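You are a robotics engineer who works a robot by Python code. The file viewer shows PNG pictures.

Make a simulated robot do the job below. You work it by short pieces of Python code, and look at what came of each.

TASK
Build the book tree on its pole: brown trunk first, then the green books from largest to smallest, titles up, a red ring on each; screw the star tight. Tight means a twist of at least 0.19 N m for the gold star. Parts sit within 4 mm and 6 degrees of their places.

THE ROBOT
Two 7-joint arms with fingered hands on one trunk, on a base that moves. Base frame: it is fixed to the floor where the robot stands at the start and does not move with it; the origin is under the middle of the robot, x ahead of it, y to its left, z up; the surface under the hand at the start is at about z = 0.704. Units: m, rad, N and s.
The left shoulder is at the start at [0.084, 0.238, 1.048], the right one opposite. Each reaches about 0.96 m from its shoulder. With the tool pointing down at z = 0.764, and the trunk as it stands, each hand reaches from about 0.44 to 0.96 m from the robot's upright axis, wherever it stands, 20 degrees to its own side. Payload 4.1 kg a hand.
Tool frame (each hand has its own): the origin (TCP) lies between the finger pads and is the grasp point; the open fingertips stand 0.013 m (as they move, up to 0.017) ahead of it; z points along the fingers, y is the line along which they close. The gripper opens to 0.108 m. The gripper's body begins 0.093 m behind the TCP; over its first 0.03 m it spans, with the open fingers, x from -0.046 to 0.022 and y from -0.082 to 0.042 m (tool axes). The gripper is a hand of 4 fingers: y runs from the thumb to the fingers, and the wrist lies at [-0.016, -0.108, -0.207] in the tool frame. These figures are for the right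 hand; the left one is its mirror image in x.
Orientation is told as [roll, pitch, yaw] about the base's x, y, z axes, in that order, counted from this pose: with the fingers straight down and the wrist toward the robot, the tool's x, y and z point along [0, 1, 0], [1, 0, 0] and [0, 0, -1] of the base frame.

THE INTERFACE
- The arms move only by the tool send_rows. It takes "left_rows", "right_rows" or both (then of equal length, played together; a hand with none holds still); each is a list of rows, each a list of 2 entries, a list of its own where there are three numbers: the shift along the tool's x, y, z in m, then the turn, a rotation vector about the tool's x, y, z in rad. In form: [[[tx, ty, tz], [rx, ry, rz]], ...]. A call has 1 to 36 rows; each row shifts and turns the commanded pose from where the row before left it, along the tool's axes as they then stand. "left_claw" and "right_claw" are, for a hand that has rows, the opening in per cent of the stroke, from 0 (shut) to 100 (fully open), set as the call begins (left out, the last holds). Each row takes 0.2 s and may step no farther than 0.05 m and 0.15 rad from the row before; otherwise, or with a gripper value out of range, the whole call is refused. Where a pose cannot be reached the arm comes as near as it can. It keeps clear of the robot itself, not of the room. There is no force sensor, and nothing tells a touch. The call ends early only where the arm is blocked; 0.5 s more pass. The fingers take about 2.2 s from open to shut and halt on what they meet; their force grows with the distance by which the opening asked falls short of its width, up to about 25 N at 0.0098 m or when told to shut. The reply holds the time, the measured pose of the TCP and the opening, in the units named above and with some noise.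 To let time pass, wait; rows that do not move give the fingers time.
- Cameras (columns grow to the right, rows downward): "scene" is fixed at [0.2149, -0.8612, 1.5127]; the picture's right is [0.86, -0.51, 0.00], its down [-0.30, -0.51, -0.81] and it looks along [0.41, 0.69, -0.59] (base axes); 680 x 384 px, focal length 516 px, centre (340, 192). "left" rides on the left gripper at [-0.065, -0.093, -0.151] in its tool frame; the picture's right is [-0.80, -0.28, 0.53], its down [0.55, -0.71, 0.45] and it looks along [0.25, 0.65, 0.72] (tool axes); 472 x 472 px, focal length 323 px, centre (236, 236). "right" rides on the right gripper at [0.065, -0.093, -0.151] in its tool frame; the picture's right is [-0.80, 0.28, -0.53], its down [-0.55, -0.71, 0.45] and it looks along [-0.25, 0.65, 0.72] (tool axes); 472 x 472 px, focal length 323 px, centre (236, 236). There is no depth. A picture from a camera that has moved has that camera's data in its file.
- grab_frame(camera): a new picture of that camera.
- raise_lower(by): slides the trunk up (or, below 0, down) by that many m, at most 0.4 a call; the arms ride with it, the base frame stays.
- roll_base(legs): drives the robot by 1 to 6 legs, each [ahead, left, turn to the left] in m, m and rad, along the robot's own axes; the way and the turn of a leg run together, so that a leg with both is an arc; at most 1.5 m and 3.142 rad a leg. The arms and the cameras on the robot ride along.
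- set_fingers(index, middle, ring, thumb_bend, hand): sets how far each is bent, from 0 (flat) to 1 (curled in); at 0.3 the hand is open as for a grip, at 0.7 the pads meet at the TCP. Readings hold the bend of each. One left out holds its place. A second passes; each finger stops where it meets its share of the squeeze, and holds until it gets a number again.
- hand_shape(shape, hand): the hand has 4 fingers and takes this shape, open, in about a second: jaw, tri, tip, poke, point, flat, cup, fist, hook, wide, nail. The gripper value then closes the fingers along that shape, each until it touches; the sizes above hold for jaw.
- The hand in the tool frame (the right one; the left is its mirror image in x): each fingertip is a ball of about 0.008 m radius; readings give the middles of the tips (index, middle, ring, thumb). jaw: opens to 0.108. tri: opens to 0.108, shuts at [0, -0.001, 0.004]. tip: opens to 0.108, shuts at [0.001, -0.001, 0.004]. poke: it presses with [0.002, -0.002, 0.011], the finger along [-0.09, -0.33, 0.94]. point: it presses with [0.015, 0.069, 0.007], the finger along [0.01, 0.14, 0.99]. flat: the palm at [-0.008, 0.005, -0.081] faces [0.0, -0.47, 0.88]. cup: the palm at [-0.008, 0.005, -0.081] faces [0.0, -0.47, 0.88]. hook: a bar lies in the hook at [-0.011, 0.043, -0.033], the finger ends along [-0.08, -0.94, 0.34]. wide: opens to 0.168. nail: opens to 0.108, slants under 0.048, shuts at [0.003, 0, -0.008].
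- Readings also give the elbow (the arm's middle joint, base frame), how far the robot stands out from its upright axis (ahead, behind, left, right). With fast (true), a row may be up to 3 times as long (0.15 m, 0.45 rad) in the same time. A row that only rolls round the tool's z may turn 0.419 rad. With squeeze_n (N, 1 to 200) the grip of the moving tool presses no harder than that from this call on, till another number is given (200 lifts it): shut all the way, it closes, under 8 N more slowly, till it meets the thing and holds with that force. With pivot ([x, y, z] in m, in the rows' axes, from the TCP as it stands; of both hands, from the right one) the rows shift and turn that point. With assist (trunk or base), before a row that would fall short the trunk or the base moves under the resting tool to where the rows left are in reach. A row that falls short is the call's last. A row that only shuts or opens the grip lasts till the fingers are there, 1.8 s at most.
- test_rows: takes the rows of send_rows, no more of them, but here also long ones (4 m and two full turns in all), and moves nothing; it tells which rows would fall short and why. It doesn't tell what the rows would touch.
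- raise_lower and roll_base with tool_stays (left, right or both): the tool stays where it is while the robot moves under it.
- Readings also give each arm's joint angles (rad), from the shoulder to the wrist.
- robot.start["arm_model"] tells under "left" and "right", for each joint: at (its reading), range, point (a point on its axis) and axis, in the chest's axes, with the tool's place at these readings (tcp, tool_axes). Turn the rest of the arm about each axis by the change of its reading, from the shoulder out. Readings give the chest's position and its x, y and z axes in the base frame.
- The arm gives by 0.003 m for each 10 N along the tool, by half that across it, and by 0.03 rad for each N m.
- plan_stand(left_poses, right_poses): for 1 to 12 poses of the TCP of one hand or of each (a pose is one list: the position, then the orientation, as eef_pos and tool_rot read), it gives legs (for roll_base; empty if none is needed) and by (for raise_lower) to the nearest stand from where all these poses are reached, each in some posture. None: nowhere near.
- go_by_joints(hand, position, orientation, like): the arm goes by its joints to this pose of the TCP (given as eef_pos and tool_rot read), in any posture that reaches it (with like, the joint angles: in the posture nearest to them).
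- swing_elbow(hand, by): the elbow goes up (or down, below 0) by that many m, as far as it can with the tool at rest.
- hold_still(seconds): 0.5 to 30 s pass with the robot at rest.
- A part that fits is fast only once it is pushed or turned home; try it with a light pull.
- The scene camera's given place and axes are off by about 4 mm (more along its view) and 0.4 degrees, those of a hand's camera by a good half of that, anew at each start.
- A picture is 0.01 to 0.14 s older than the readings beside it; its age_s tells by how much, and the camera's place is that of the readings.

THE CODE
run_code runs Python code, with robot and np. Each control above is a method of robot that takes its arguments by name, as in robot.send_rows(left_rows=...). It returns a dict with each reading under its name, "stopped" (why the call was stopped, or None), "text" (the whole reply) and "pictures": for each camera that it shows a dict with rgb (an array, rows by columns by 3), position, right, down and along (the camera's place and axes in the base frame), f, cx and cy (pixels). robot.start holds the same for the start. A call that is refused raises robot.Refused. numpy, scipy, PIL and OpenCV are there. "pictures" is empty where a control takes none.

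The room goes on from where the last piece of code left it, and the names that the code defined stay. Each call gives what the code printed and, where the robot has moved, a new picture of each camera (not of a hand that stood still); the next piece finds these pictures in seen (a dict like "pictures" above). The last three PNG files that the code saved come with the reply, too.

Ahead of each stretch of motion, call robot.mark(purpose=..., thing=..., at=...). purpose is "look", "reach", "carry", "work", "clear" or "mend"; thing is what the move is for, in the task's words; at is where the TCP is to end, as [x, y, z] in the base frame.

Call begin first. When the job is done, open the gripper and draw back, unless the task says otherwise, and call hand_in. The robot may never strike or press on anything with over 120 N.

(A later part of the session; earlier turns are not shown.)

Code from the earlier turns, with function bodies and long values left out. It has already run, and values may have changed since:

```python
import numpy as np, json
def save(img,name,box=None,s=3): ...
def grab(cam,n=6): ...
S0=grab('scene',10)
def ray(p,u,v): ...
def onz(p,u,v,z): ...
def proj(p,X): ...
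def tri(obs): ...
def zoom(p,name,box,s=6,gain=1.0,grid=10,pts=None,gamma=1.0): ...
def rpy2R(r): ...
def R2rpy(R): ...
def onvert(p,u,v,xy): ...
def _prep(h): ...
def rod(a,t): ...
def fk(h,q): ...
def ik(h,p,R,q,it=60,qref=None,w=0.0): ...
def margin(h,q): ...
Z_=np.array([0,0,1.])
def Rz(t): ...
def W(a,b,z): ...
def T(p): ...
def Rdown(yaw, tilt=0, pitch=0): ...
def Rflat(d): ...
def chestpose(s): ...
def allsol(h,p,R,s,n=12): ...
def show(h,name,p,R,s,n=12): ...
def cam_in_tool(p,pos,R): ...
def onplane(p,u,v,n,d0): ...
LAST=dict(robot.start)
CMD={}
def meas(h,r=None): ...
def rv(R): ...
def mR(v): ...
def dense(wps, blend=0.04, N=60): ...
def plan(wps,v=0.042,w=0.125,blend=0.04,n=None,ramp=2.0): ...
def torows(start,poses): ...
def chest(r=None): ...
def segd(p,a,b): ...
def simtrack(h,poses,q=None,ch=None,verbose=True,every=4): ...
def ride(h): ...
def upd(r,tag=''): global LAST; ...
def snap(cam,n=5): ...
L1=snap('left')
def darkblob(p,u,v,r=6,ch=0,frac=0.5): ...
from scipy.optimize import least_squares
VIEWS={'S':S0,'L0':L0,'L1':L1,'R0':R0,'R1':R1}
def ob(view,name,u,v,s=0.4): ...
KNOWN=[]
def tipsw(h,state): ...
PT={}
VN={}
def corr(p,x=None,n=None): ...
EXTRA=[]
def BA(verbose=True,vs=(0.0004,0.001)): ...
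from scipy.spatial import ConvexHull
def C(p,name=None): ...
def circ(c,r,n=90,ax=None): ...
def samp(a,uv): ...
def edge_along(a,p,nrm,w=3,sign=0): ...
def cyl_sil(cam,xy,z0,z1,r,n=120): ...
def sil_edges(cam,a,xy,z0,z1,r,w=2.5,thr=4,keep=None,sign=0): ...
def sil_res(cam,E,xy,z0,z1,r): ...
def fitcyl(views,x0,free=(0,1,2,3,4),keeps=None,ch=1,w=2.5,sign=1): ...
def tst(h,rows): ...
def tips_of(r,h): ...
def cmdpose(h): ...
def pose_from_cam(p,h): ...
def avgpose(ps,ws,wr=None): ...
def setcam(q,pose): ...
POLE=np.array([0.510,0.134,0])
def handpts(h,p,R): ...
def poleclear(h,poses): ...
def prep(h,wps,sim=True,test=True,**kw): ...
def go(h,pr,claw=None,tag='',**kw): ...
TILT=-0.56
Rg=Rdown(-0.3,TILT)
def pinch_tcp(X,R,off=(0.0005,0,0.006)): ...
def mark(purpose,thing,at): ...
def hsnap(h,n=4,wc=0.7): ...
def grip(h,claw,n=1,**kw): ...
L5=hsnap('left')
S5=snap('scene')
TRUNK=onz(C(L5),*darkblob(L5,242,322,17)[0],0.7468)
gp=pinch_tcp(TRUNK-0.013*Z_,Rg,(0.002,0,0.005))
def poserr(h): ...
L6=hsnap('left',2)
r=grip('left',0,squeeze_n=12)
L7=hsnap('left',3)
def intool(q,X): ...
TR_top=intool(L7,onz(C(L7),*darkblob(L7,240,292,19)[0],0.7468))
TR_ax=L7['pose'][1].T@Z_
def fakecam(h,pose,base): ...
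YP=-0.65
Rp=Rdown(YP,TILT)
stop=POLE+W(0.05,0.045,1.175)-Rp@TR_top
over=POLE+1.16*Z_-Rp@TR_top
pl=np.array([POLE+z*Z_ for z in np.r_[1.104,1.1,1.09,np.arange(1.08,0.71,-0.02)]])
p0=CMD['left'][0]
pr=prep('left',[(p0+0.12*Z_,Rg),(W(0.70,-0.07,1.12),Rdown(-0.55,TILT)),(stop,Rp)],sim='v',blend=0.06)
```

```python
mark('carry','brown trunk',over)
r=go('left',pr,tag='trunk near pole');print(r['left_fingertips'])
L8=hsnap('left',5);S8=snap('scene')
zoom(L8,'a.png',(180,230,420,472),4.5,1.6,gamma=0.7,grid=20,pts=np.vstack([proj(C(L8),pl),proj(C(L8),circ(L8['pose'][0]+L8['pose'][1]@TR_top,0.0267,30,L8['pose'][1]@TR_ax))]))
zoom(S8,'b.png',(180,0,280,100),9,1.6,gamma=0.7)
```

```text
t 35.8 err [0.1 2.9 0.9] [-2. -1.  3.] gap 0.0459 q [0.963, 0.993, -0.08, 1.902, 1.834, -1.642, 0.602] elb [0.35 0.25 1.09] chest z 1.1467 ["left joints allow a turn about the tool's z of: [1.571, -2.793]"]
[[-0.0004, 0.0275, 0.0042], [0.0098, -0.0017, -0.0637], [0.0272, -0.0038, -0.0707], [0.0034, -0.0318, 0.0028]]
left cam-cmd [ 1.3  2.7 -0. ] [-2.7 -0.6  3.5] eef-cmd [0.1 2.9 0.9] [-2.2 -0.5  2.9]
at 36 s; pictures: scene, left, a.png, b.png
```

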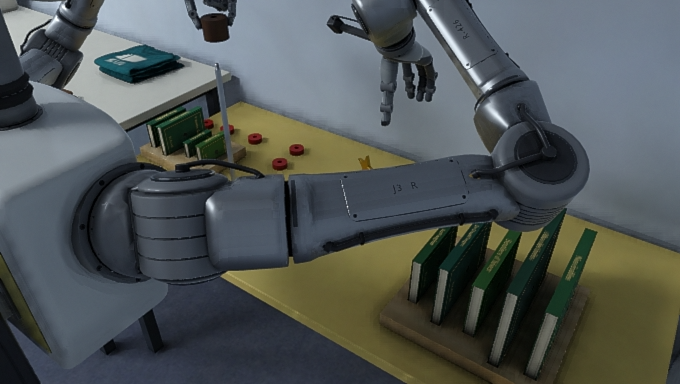

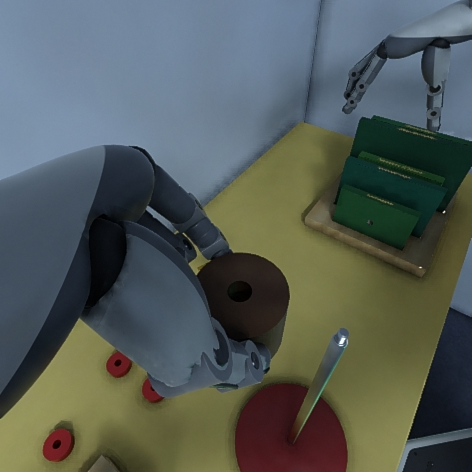

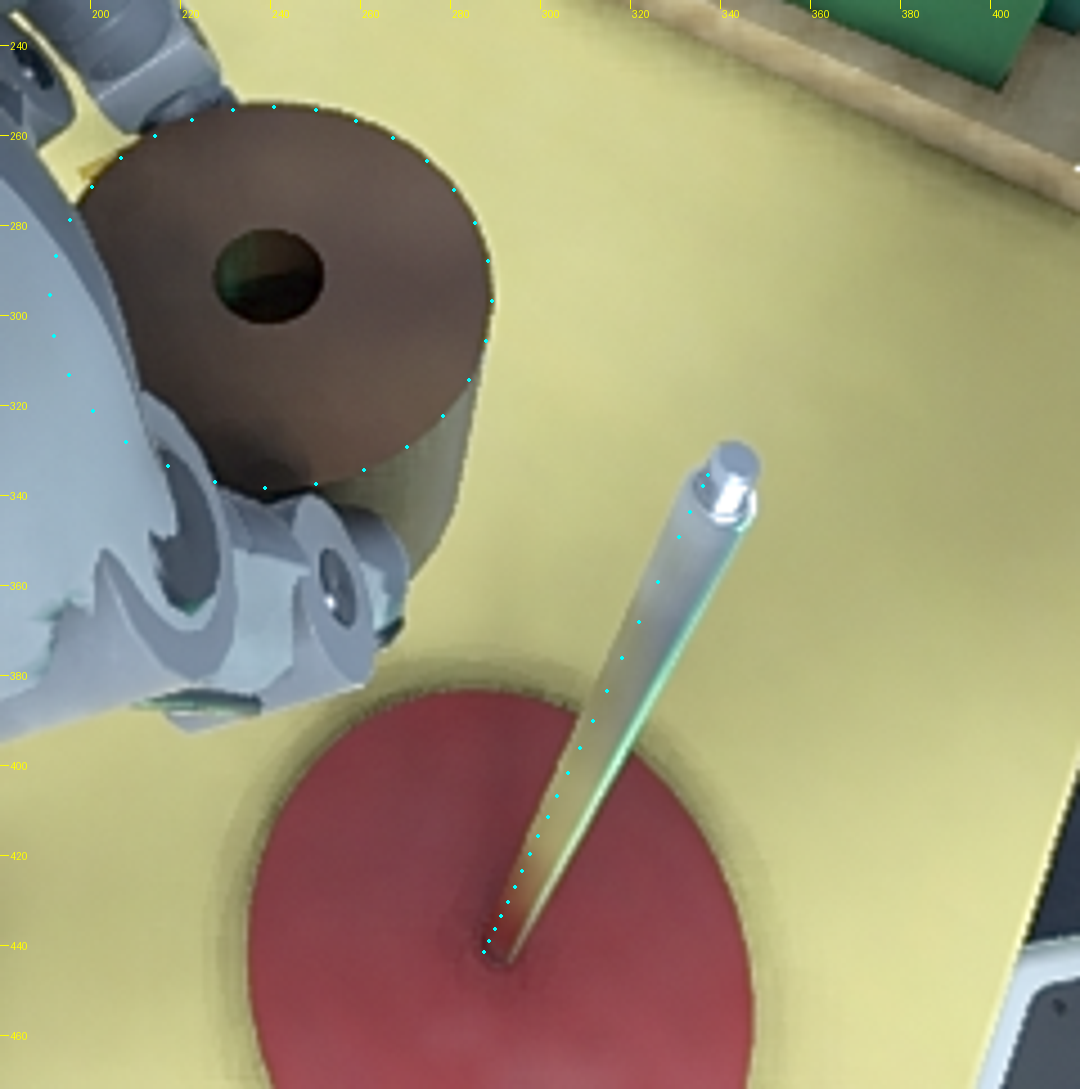

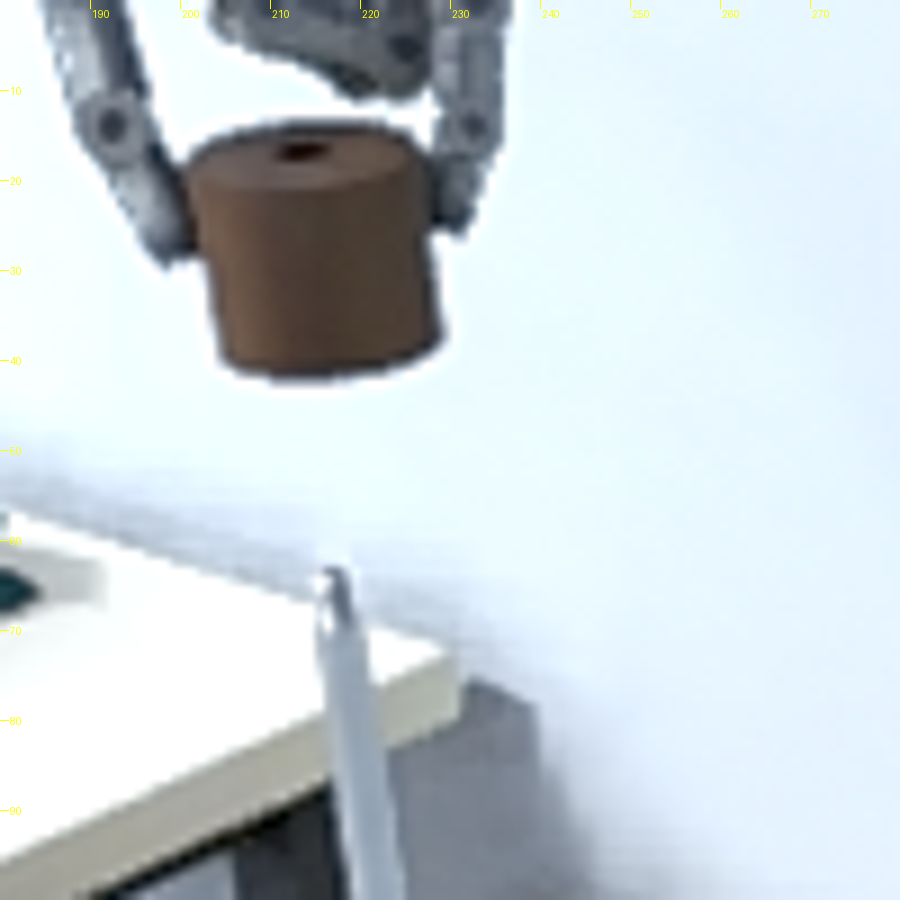

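```python
zoom(L8,'a.png',(296,50,472,290),5.5,2.0,gamma=0.65,grid=10)
zoom(L8,'b.png',(325,320,365,360),20,1.3,gamma=0.9,grid=5)
zoom(S8,'c.png',(207,55,229,85),30,1.0,gamma=1.3,grid=5)
print(darkblob(L8,57,444,7),darkblob(L8,118,364,7),darkblob(L8,239.6,291.3,19),darkblob(S8,213.4,16.8,4))
```

```text
((56.85, 444.56), (6.58, 9.64)) ((117.95, 363.09), (5.54, 7.2)) ((239.73, 291.68), (20.81, 24.78)) ((213.45, 16.79), (2.06, 6.28))
at 36 s; pictures: a.png, b.png, c.png
```

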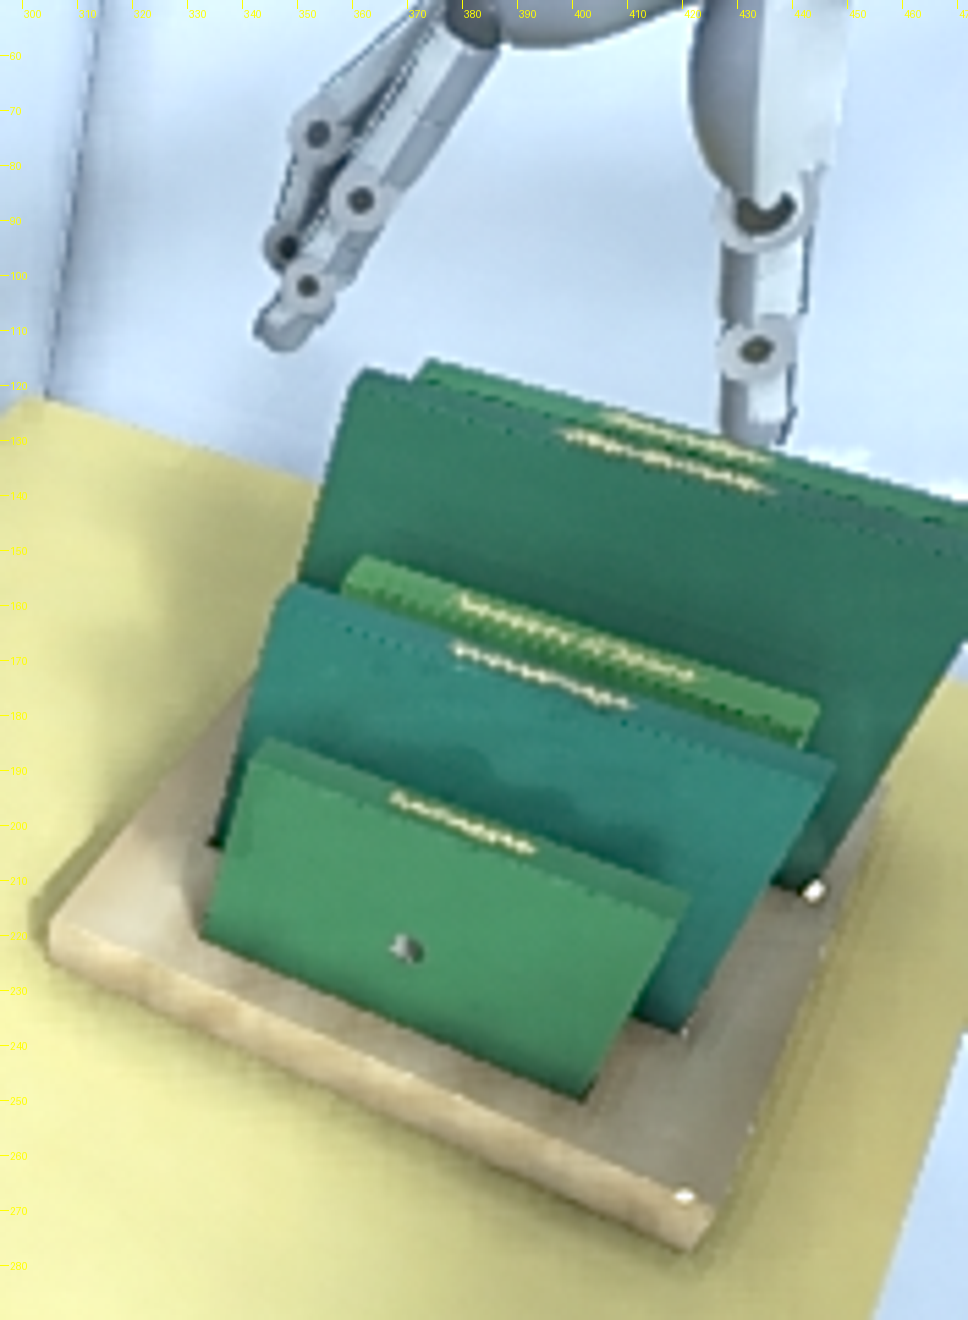

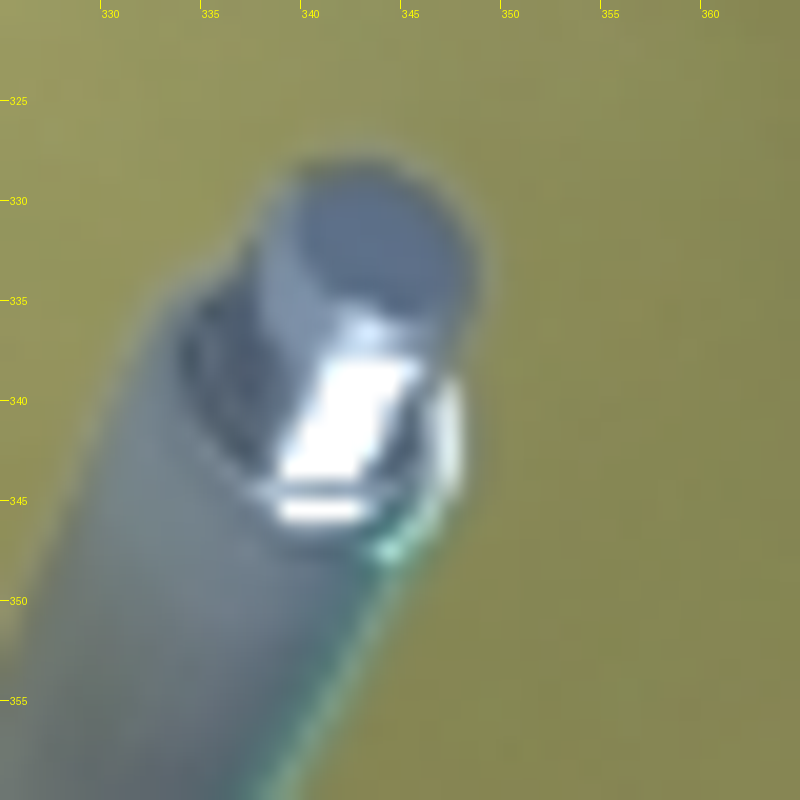

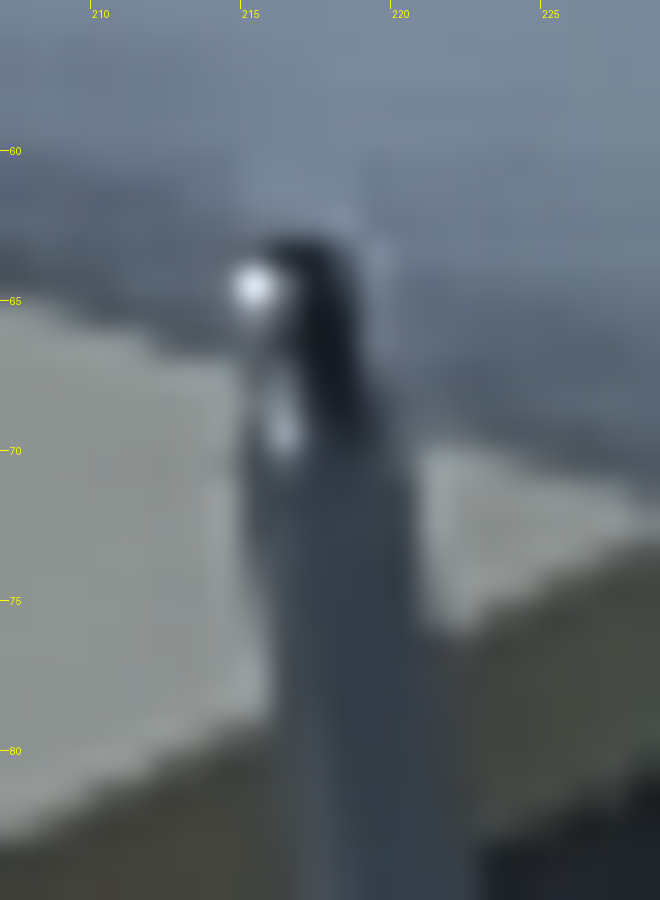

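```python
VIEWS.update(L5=L5,L7=L7,L8=L8)
ob('L8','ptip',344.1,332.0,0.4);ob('S','ptip',216.6,63.5,0.4)
ob('L8','pfoot',290.5,441.7,0.6);ob('S','pfoot',238.0,211.6,0.5)
ob('L8','r6',56.85,444.56,0.3);ob('L8','r8',117.95,363.09,0.5)
ob('L8','trh',239.7,291.7,0.3);ob('S','trh',213.4,16.8,0.4)
ob('L8','R1hole',369.8,222.4,0.5);ob('L8','R1fr',344,184,0.8);ob('L8','R4fr',362,116.5,0.8);ob('L8','R5fr',373.7,115,0.8)
ob('L8','R1bf',332.5,220.5,0.8);ob('L8','R1bn',402,249.7,0.8)
ob('L8','R2fr',349.6,155.5,0.8);ob('S','R2fr',495.4,208.4,0.6);ob('L8','R2nr',448,188.7,0.8);ob('S','R2nr',449,271.6,0.6)
ob('L8','R3fr',361.7,150.6,0.8);ob('S','R3fr',523,230,0.6);ob('L8','R3nr',445.5,177.8,0.8);ob('S','R3nr',485,290.4,0.6)
ob('L8','R1nr',421.3,212.4,0.8);ob('S','R1nr',421.6,264,0.6)
ob('L5','tr2',*darkblob(L5,242,322,17)[0],0.3);ob('S','tr2',*darkblob(S5,297.5,163,4)[0],0.3)
ob('L7','r7',*darkblob(L7,111,375,19)[0],0.4)
ob('L7','tr3',*darkblob(L7,240,292,19)[0],0.3);PT['tr3']=TRUNK.copy();PT['trh']=L8['pose'][0]+L8['pose'][1]@TR_top
EXTRA[:]=[lambda pt,c:(pt['ptip'][:2]-pt['pfoot'][:2])/0.0005,lambda pt,c:[(pt['tr'][2]-pt['tr2'][2])/0.0002,(pt['tr'][2]-pt['tr3'][2])/0.0002]]
KNOWN.append(('L8',tipsw('right',LAST)[0],347,109,1.2))
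sd=BA(vs=(0.0007,0.001))
for n in('ptip','pfoot','trh','tr3','r7','r3','R4fl','R4fr'):print(n,PT[n],(sd[n]*1000).round(1))
print(VN['L8']*1000)
def truepose(q):
    # hand pose that goes with the adjusted view
    n=[k for k,v in VIEWS.items() if v is q];c=corr(q,np.zeros(6),VN.get(n[0]) if n else None);return pose_from_cam(c,q['cam'])
p7=truepose(L7);p8=truepose(L8);print(p7[1].T@(PT['tr3']-p7[0]),p8[1].T@(PT['trh']-p8[0]),p8[0]-CMD['left'][0])
```

```text
cost 11.2 n 105
scene [-0.2 -0.5 -1.6  1.4 -3.3 -5. ] +- [1.8 1.8 2.5 1.7 1.6 1.5]
left [ 1.5  0.7  1.5 -0.3  2.1  1. ] +- [0.9 0.7 1.  1.5 1.6 1.6]
right [-0.3  0.1  1.8 -0.2 -0.5 -1.5] +- [1.  1.  1.7 2.4 2.3 2.3]
ptip [0.5081 0.1293 1.1076] [0.7 0.9 1. ]
pfoot [0.5079 0.1295 0.7232] [0.8 1.  1.8]
trh [0.5355 0.1984 1.1783] [0.8 0.9 1. ]
tr3 [0.7181 0.2165 0.7475] [1.  0.9 1.2]
r7 [0.6966 0.2925 0.7182] [0.9 0.9 1.4]
r3 [0.3146 0.2996 0.7182] [1.2 2.4 1.5]
R4fl [ 0.9735 -0.3959  0.9123] [1.8 1.3 1.6]
R4fr [ 0.9815 -0.4137  0.9115] [1.7 1.4 1.5]
[ 0.0204  0.0712 -0.2802  0.1985  0.0087  0.1259]
[-0.0065 -0.0009 -0.0069] [-0.0072 -0.0021 -0.009 ] [0.0003 0.0022 0.0005]
at 36 s; pictures: none, as the robot has not moved
```

```python
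POLE=np.array([0.508,0.1294,0]);ZTIP=1.1076
def cyl3(top,ax,hh,r,n=120): return np.vstack([circ(top,r,n,ax),circ(top-hh*ax,r,n,ax)])
def hull_edges(cam,a,pts3,w=2.5,thr=4,keep=None,sign=0,step=1.5):
    uv=proj(cam,pts3);poly=uv[ConvexHull(uv).vertices];pp=np.vstack([poly,poly[:1]]);s=np.r_[0,np.cumsum(np.linalg.norm(np.diff(pp,axis=0),axis=1))]
    u=np.arange(0,s[-1],step);f=lambda u:np.stack([np.interp(u%s[-1],s,pp[:,0]),np.interp(u%s[-1],s,pp[:,1])],1)
    P_=f(u);tg=f(u+.7)-f(u-.7);N=np.stack([tg[:,1],-tg[:,0]],1);N/=np.linalg.norm(N,axis=1)[:,None];out=[]
    for p,n in zip(P_,N):
        if p[0]<3 or p[1]<3 or p[0]>a.shape[1]-3 or p[1]>a.shape[0]-3 or (keep and not keep(p)):continue
        e,g=edge_along(a,p,n,w,sign)
        if e is not None and g>thr:out.append(e)
    return np.array(out).reshape(-1,2)
def hull_res(cam,E,pts3):
    eq=ConvexHull(proj(cam,pts3)).equations;return (E@eq[:,:2].T+eq[:,2]).max(1)
def axv(t): v=np.array([t[0],t[1],1.]);return v/np.linalg.norm(v)
def fittilt(views,chans,top0,hh,r,holes=(),keeps=None,sign=1,prior=0.003):
    x=np.r_[top0,0,0]
    for it in range(3):
        Es=[hull_edges(c,a,cyl3(x[:3],axv(x[3:]),hh,r),w=3 if it==0 else 2,keep=keeps[i] if keeps else None,sign=sign) for i,(c,a) in enumerate(zip(views,chans))]
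        def f(y):
            P3=cyl3(y[:3],axv(y[3:]),hh,r)
            return np.concatenate([hull_res(c,E,P3) for c,E in zip(views,Es) if len(E)]+[(proj(c,y[:3])-uv)*3 for c,uv in holes]+[(y[:3]-top0)/prior*0.3,y[3:]/0.1*0.3])
        so=least_squares(f,x,loss='cauchy',f_scale=0.5,x_scale=[.001]*3+[.02]*2,diff_step=None,jac='3-point');x=so.x
    return x[:3],axv(x[3:]),np.median(np.abs(so.fun)).round(2),[len(E) for E in Es]
top,ax,e,ne=fittilt([C(L8),C(S8)],[L8['rgbf'][...,1],S8['rgbf'][...,1]],PT['trh'],0.0453,0.0268,holes=[(C(L8),(239.7,291.7))],keeps=[lambda p:p[0]>235 and p[1]<345,lambda p:p[1]>30 or p[1]<15])
print(top,ax,e,ne,p8[1]@TR_ax)
TR_top=0.5*(p8[1].T@(top-p8[0])+p7[1].T@(PT['tr3']-p7[0]));TR_ax=p8[1].T@ax;print(TR_top,TR_ax)
```

```text
[0.5357 0.1985 1.1782] [-0.0165  0.0136  0.9998] 0.16 [86, 46] [-0.0024  0.0019  1.    ]
[-0.0068 -0.0014 -0.0079] [-0.5248 -0.0178 -0.851 ]
at 36 s; pictures: none, as the robot has not moved
```

```python
def upright(R,axt):
    a=R@axt;v=np.cross(a,Z_);return mR(v/np.linalg.norm(v)*np.arcsin(np.linalg.norm(v)))@R if np.linalg.norm(v)>1e-9 else R
Rp2=upright(Rp,TR_ax)
tgt=POLE+(ZTIP+0.0453+0.007)*Z_-Rp2@TR_top-np.array([0,0.001,0])
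r=go('left',prep('left',[(tgt+0.008*Z_+0.3*(CMD['left'][0]-tgt)*[1,1,0],Rp2),(tgt,Rp2)],v=0.025,blend=0.02),tag='trunk over pole')
L9=hsnap('left',5);S9=snap('scene')
def pole_edges(cam,z0,z1,r=0.0055,step=0.005,ch=1,w=2.5):
    # centre line points of the pole as seen in this picture
    a=cam['rgbf'][...,ch];out=[]
    for z in np.arange(z0,z1,step):
        X=POLE+z*Z_;p=proj(cam,X);t=proj(cam,X+0.001*Z_)-p;t/=np.linalg.norm(t);n=np.array([t[1],-t[0]])
        d=X-cam['position'];sd_=np.cross(Z_,d);sd_/=np.linalg.norm(sd_)
        e=[edge_along(a,proj(cam,X+s*r*sd_),n,w) for s in(1,-1)]
        if e[0][0] is None or e[1][0] is None or min(e[0][1],e[1][1])<2:continue
        m=(e[0][0]+e[1][0])/2;sc=((proj(cam,X+0.001*sd_)-p)@n)/0.001
        out.append((z,((m-p)@n)/sc,abs((e[0][0]-e[1][0])@n/sc),*sd_[:2]))
    return np.array(out)
print(pole_edges(C(L9),0.76,0.98,step=0.02,w=3.5))
top,ax,e,ne=fittilt([C(L9),C(S9)],[L9['rgbf'][...,1],S9['rgbf'][...,1]],L9['pose'][0]+L9['pose'][1]@TR_top,0.0453,0.0268,holes=[(C(L9),darkblob(L9,239.6,291.3,19)[0])],keeps=[lambda p:p[0]>235 and p[1]<345,lambda p:p[1]>42 or p[1]<27])
print('top',top-POLE,'bottom',top-0.0453*ax-POLE,ax,e,ne)
zoom(S9,'b.png',(180,0,260,100),9,1.6,gamma=0.7)
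```

```text
n 5 q [ 0.94  1.04 -0.16  2.13  1.84 -1.51  0.78] arm-pole 0.26 margin 0.38 hand-pole (np.float64(0.042), 4, 6)
every row is in reach
t 37.3 err [0.4 0.7 1.8] [-3.  2.  2.] gap 0.0459 q [0.918, 0.988, -0.099, 2.143, 1.815, -1.574, 0.799] elb [0.34 0.25 1.08] chest z 1.1467 ["left joints allow a turn about the tool's z of: [2.094, -2.967]"]
left cam-cmd [ 1.8  0.  -0.3] [-1.9  3.6  2.6] eef-cmd [0.4 0.7 1.8] [-3.   2.   1.9]
[[ 0.76    0.0017  0.0082  0.4711  0.8821]
 [ 0.78    0.0018  0.0083  0.4711  0.8821]
 [ 0.8    -0.0002  0.0114  0.4711  0.8821]
 [ 0.82   -0.0002  0.0112  0.4711  0.8821]
 [ 0.84    0.      0.0119  0.4711  0.8821]
 [ 0.86   -0.0001  0.0118  0.4711  0.8821]
 [ 0.88   -0.0001  0.0115  0.4711  0.8821]
 [ 0.9     0.      0.0117  0.4711  0.8821]
 [ 0.92    0.      0.0116  0.4711  0.8821]
 [ 0.94   -0.0002  0.0116  0.4711  0.8821]
 [ 0.96   -0.      0.012   0.4711  0.8821]]
top [ 0.0005 -0.0004  1.1614] bottom [ 0.0003 -0.0004  1.1161] [ 0.0037 -0.0001  1.    ] 0.12 [86, 42]
at 37 s; pictures: scene, left, b.png
```

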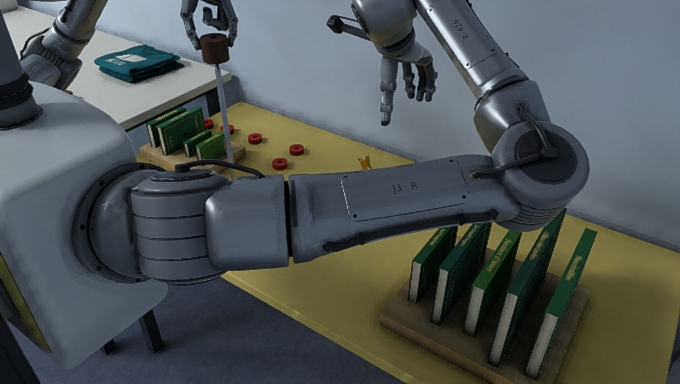

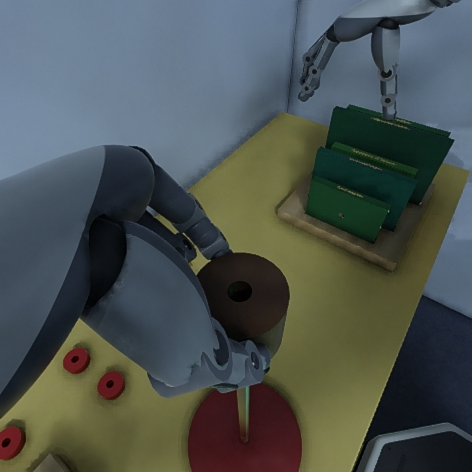

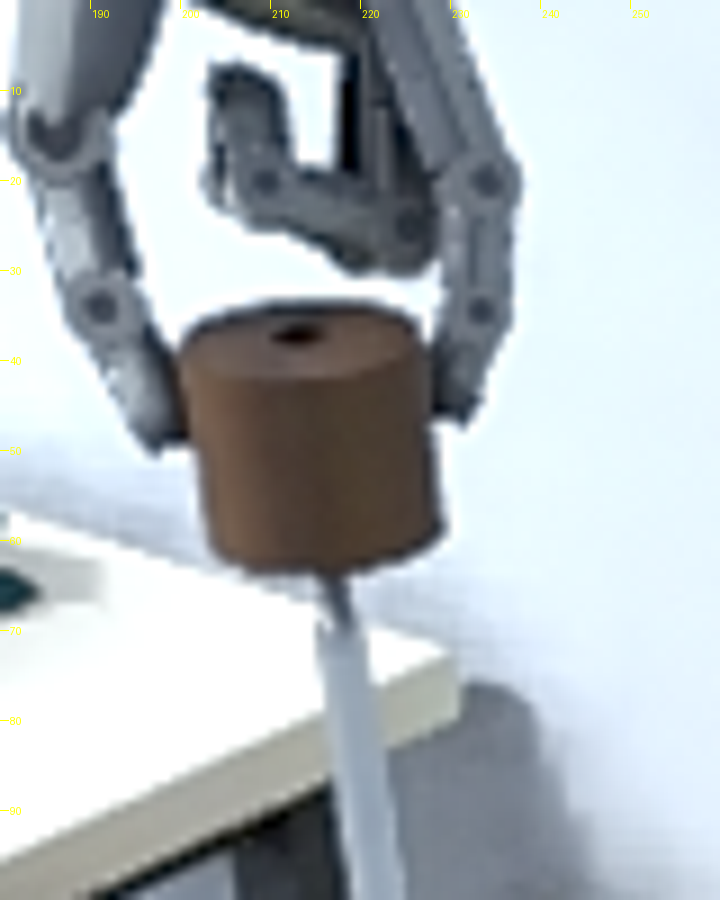

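```python
r=go('left',prep('left',[(CMD['left'][0]-0.085*Z_,Rp2)],v=0.010),tag='trunk thread')
L10=hsnap('left',3);S10=snap('scene',3)
zoom(S10,'b.png',(170,20,270,130),8,1.6,gamma=0.7)
zoom(L10,'a.png',(136,180,372,472),3.5,1.8,gamma=0.7,grid=20)
```

```text
n 11 q [ 0.76  1.05 -0.22  2.2   1.73 -1.38  0.69] arm-pole 0.20 margin 0.31 hand-pole (np.float64(0.022), 10, 6)
every row is in reach
t 40.0 err [-0.5 -0.2  0.1] [-5.  2.  2.] gap 0.0445 q [0.73, 0.949, -0.129, 2.217, 1.689, -1.499, 0.716] elb [0.31 0.25 1.01] chest z 1.1465 ["left joints allow a turn about the tool's z of: [3.316, -3.142]"]
left cam-cmd [ 1.5 -0.5  0.5] [-3.1  2.3  1.8] eef-cmd [-0.5 -0.2  0.1] [-5.   2.4  1.9]
at 40 s; pictures: scene, left, b.png, a.png
```

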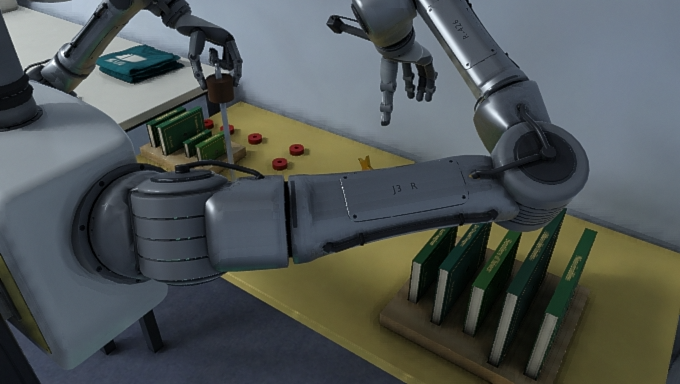

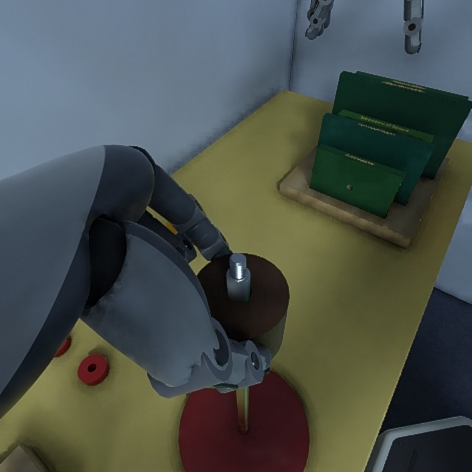

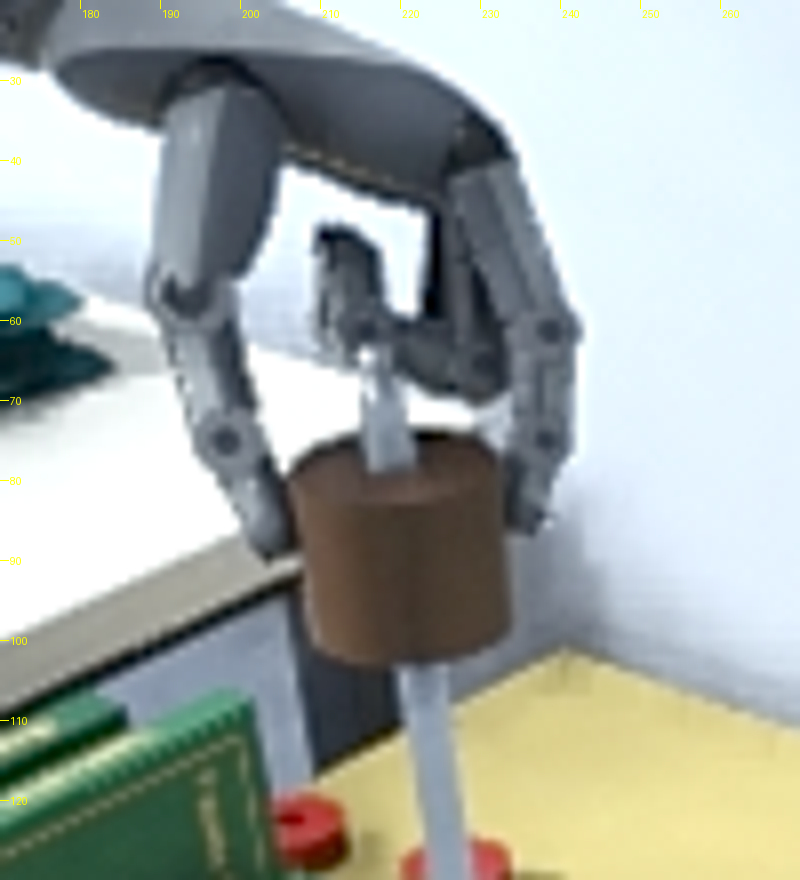

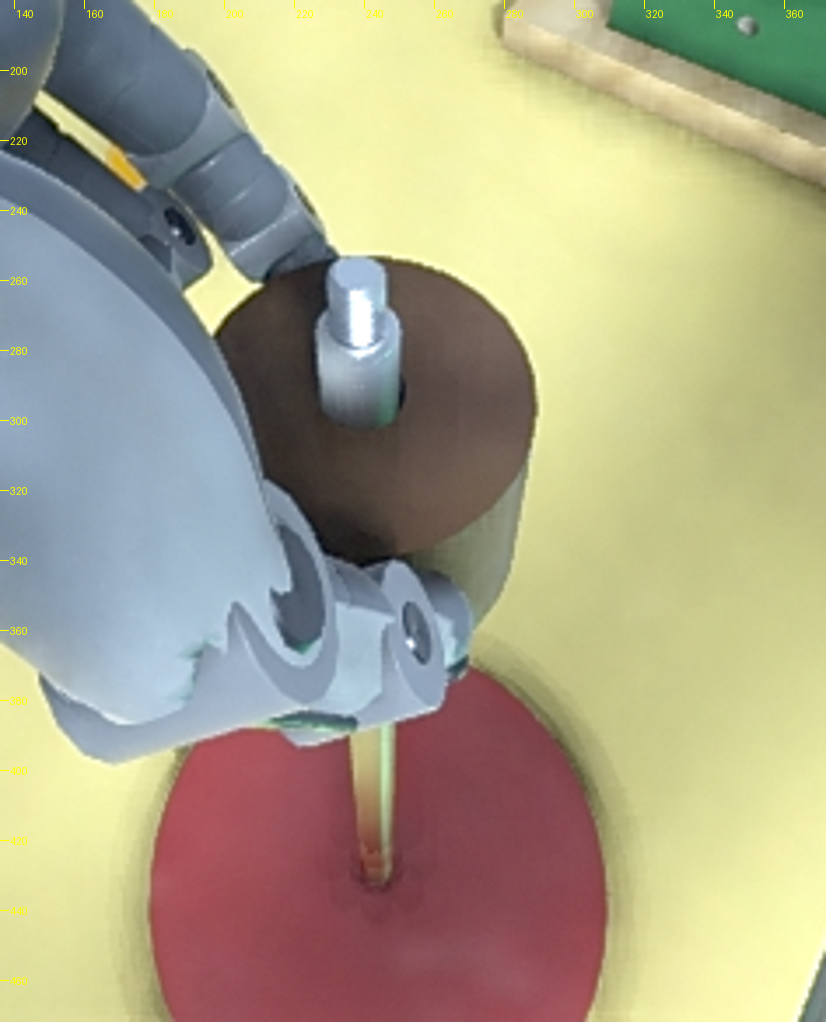

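```python
VIEWS.update(L9=L9,L10=L10)
ob('L10','ptip',237.8,258.5,0.5);ob('L10','pfoot',243.3,429.5,0.6)
ob('L10','r7',*darkblob(L10,92,367.5,8)[0],0.3)
for n_,uv in(('r7',(109.5,383)),('r8',(75,358)),('r6',(6,441))):
    if uv[0]>10: ob('L9',n_,*darkblob(L9,*uv,7)[0],0.3)
ob('L10','R1hole',349.4,187.3,0.5)
sd=BA(vs=(0.0007,0.001))
for n in('ptip','pfoot','r7'):print(n,PT[n],(sd[n]*1000).round(1))
ZB=PT['pfoot'][2]
tgt=CMD['left'][0].copy();tgt[2]=ZB+0.0453-(Rp2@TR_top)[2]
print(tgt)
mark('carry','brown trunk',tgt)
pr=prep('left',[(tgt,Rp2)],v=0.026,ramp=3)
```

```text
cost 12.6 n 117
scene [-0.3 -0.2 -1.8  1.6 -3.3 -5.2] +- [1.8 1.8 2.4 1.6 1.6 1.5]
left [ 1.5  0.5  1.2 -0.7  2.   0.4] +- [0.8 0.7 0.9 1.3 1.3 1.3]
right [-0.3  0.1  1.7 -0.2 -0.5 -1.4] +- [1.  1.  1.7 2.4 2.3 2.3]
ptip [0.5079 0.1293 1.1074] [0.7 0.8 0.9]
pfoot [0.5076 0.1296 0.7229] [0.7 0.9 1.8]
r7 [0.6966 0.2924 0.7182] [0.9 0.8 1.4]
[0.5096 0.1297 0.7579]
n 15 q [ 0.31  0.8  -0.46  2.02  1.3  -1.11  0.25] arm-pole 0.13 margin 0.29 hand-pole (np.float64(0.021), 2, 3)
every row is in reach
at 40 s; pictures: scene
```

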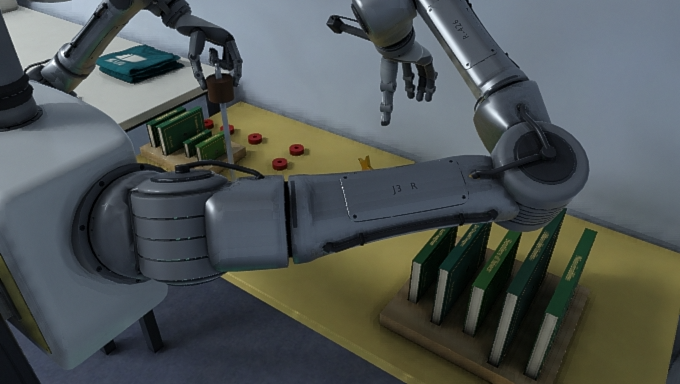

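```python
r=go('left',pr,tag='trunk down');print(r['left_fingertips'])
L11=hsnap('left',3)
zoom(L11,'a.png',(100,120,400,440),3.2,1.8,gamma=0.7,grid=20)
```

```text
t 43.5 err [-1.6 -0.8  2. ] [-0. -4.  3.] gap 0.0447 q [0.272, 0.733, -0.384, 2.028, 1.264, -1.194, 0.222] elb [0.2  0.22 0.87] chest z 1.1483 ["left joints allow a turn about the tool's z of: [3.316, -2.618]"]
[[-0.0007, 0.0277, 0.0038], [0.0098, -0.0017, -0.0637], [0.0272, -0.0038, -0.0707], [0.0037, -0.0328, 0.0027]]
left cam-cmd [0.2 0.4 1.6] [ 0.4 -0.7  1.6] eef-cmd [-1.6 -0.8  2. ] [-0.3 -3.8  2.8]
at 44 s; pictures: scene, left, a.png
```

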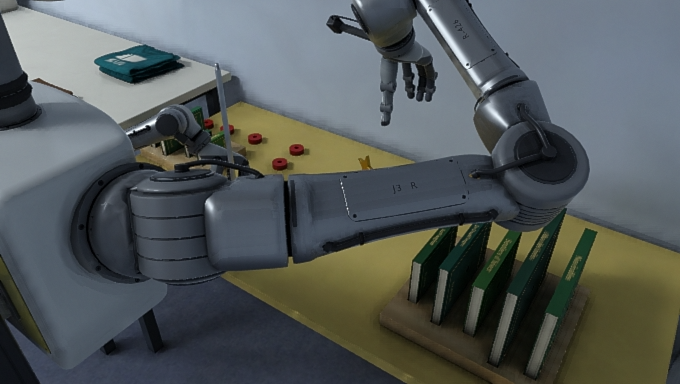

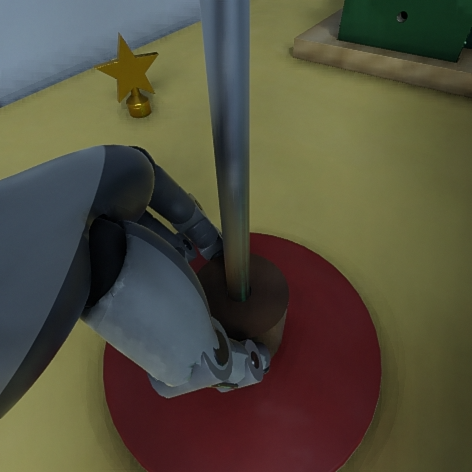

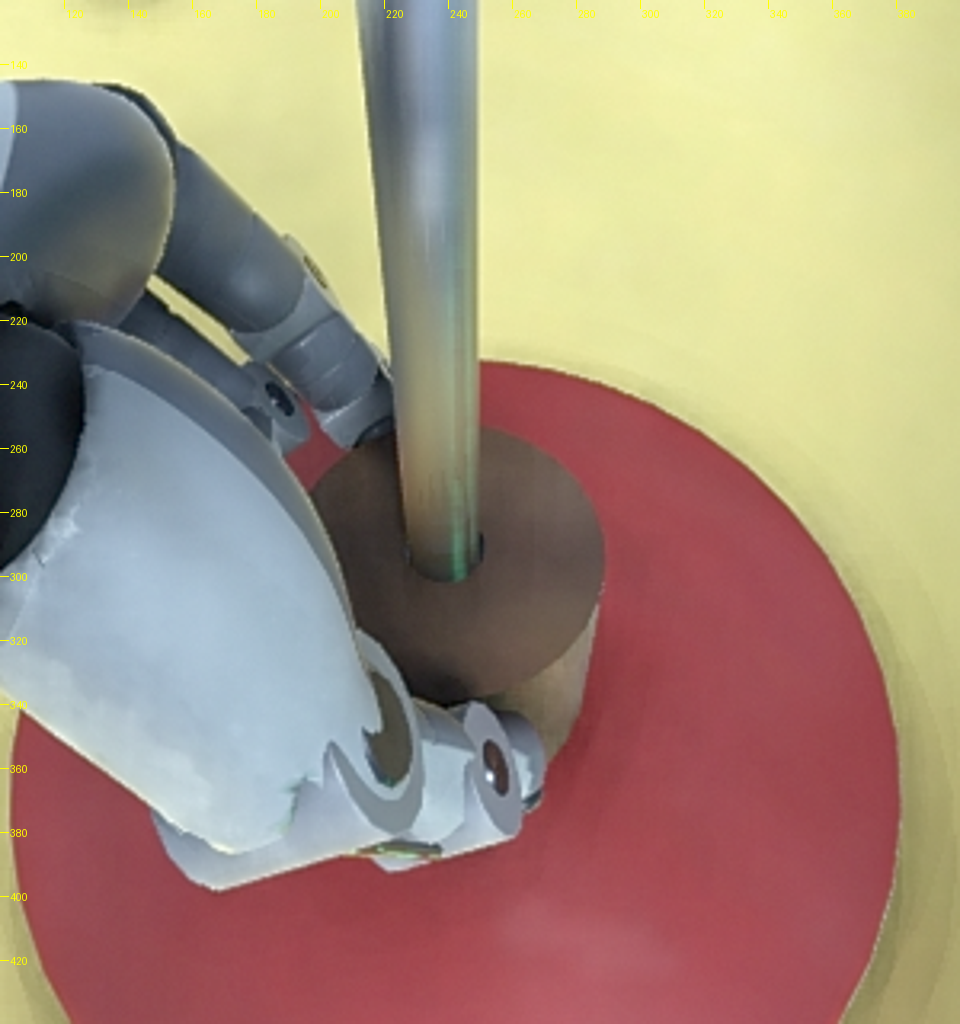

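```python
x,e,Es=fitcyl([C(L11),C(L10),C(L8),C(L1),C(S0)],[*POLE[:2],0.7024,0.720,0.088],free=(0,1,3,4),w=5);print('base',x,e)
def tipsq(q):return q['pose'][0]+np.array(q['state'][q['cam']+'_fingertips'])@q['pose'][1].T
for nm,(l,s_,box) in (('a',(L9,S9,(185,25,245,60))),('b',(L10,S10,(190,65,250,100)))):
    tp=tipsq(l)[[0,3]];c=C(s_);pts=np.vstack([tp]+[circ(t,0.008,16,(t-c['position'])/np.linalg.norm(t-c['position'])) for t in tp]);print(tp)
    zoom(s_,nm+'.png',box,20,1.4,gamma=0.8,pts=proj(c,pts))
```

```text
code13:19: RuntimeWarning: invalid value encountered in scalar divide
  ww=np.clip(g-0.5*g[k],0,None)*(np.abs(t-t[k])<1.3);return p+nrm*(ww@t/ww.sum()),g[k]*4
base [0.5089 0.1283 0.7024 0.7164 0.0896] 0.19
[[0.5366 0.1214 1.1462]
 [0.4796 0.1384 1.1466]]
[[0.5364 0.1208 1.0614]
 [0.4792 0.1379 1.0612]]
at 44 s; pictures: a.png, b.png
```

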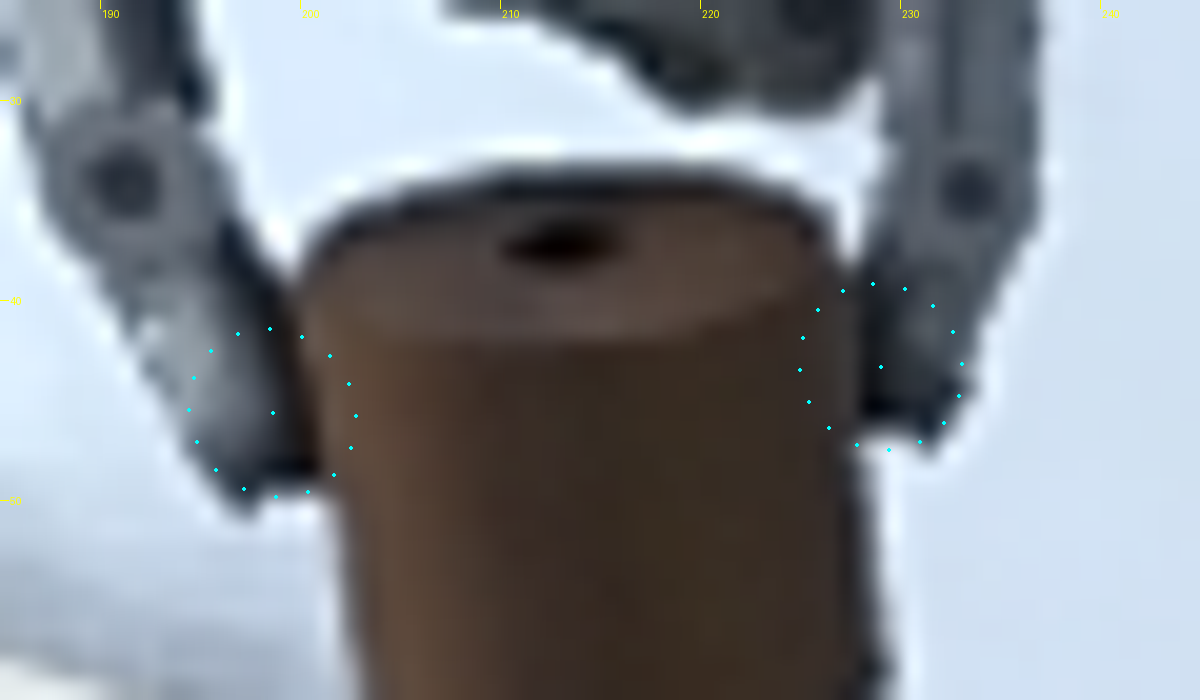

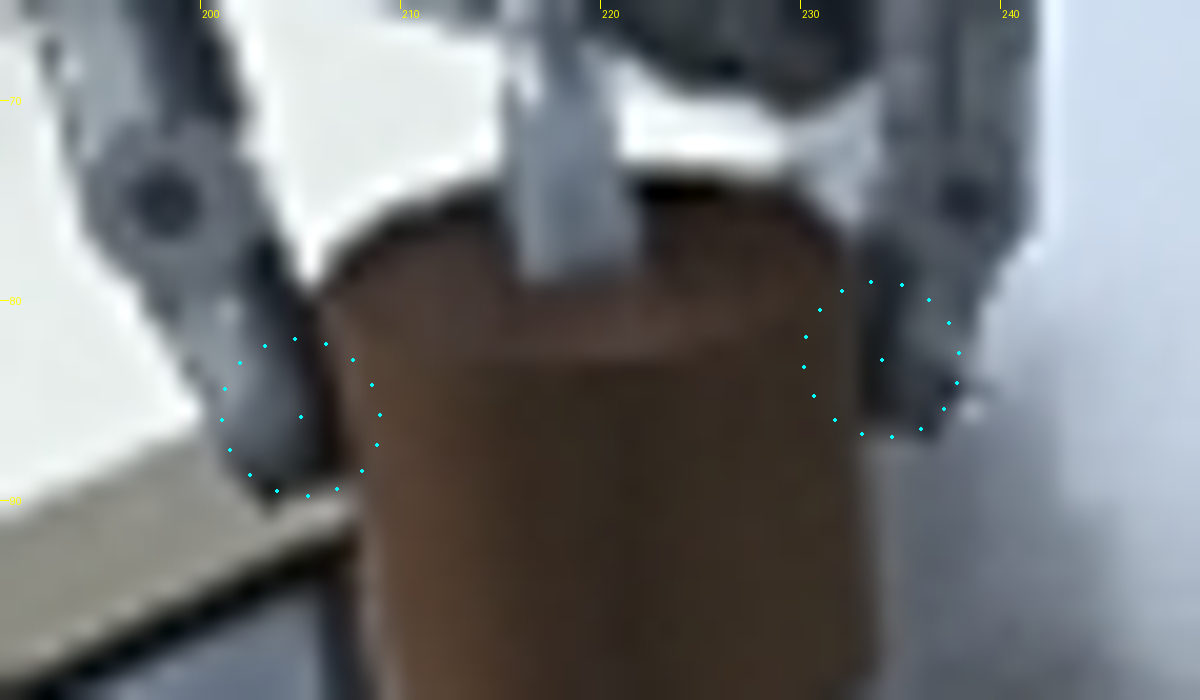

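```python
RING={i:PT['r%d'%i].copy() for i in range(9)}
PIN=(0.002,0,0.0035)
def ringgrasp(X,R): return pinch_tcp(np.array([X[0],X[1],0.7182-0.0043]),R,PIN)
g3=ringgrasp(RING[3],Rp);hov=g3+0.075*Z_
mark('clear','brown trunk',CMD['left'][0]-0.07*Rp[:,2])
r=grip('left',68);print(r['left_fingertips'])
L12=hsnap('left',3)
zoom(L12,'a.png',(170,220,320,380),6,2.0,gamma=0.7,grid=20,pts=proj(C(L12),np.vstack([circ(POLE+0.7682*Z_,0.0268,40),circ(POLE+0.7229*Z_,0.0268,40)])))
zoom(L11,'b.png',(170,220,320,380),6,2.0,gamma=0.7,grid=20,pts=proj(C(L11),np.vstack([circ(POLE+0.7682*Z_,0.0268,40),circ(POLE+0.7229*Z_,0.0268,40)])))
```

```text
t 45.2 err [-1.3 -1.   1.7] [ 2. -1.  1.] gap 0.0748 q [0.272, 0.733, -0.386, 2.028, 1.262, -1.194, 0.223] elb [0.2  0.22 0.87] chest z 1.1482 ["left joints allow a turn about the tool's z of: [3.316, -2.618]"]
[[-0.0001, 0.0439, 0.0043], [0.01, -0.004, -0.0519], [0.0262, -0.0075, -0.0599], [0.0044, -0.0445, 0.0031]]
left cam-cmd [0.5 0.1 1.3] [1.  0.8 1.5] eef-cmd [-1.3 -1.   1.7] [ 2.4 -1.3  0.8]
at 45 s; pictures: scene, left, a.png, b.png
```

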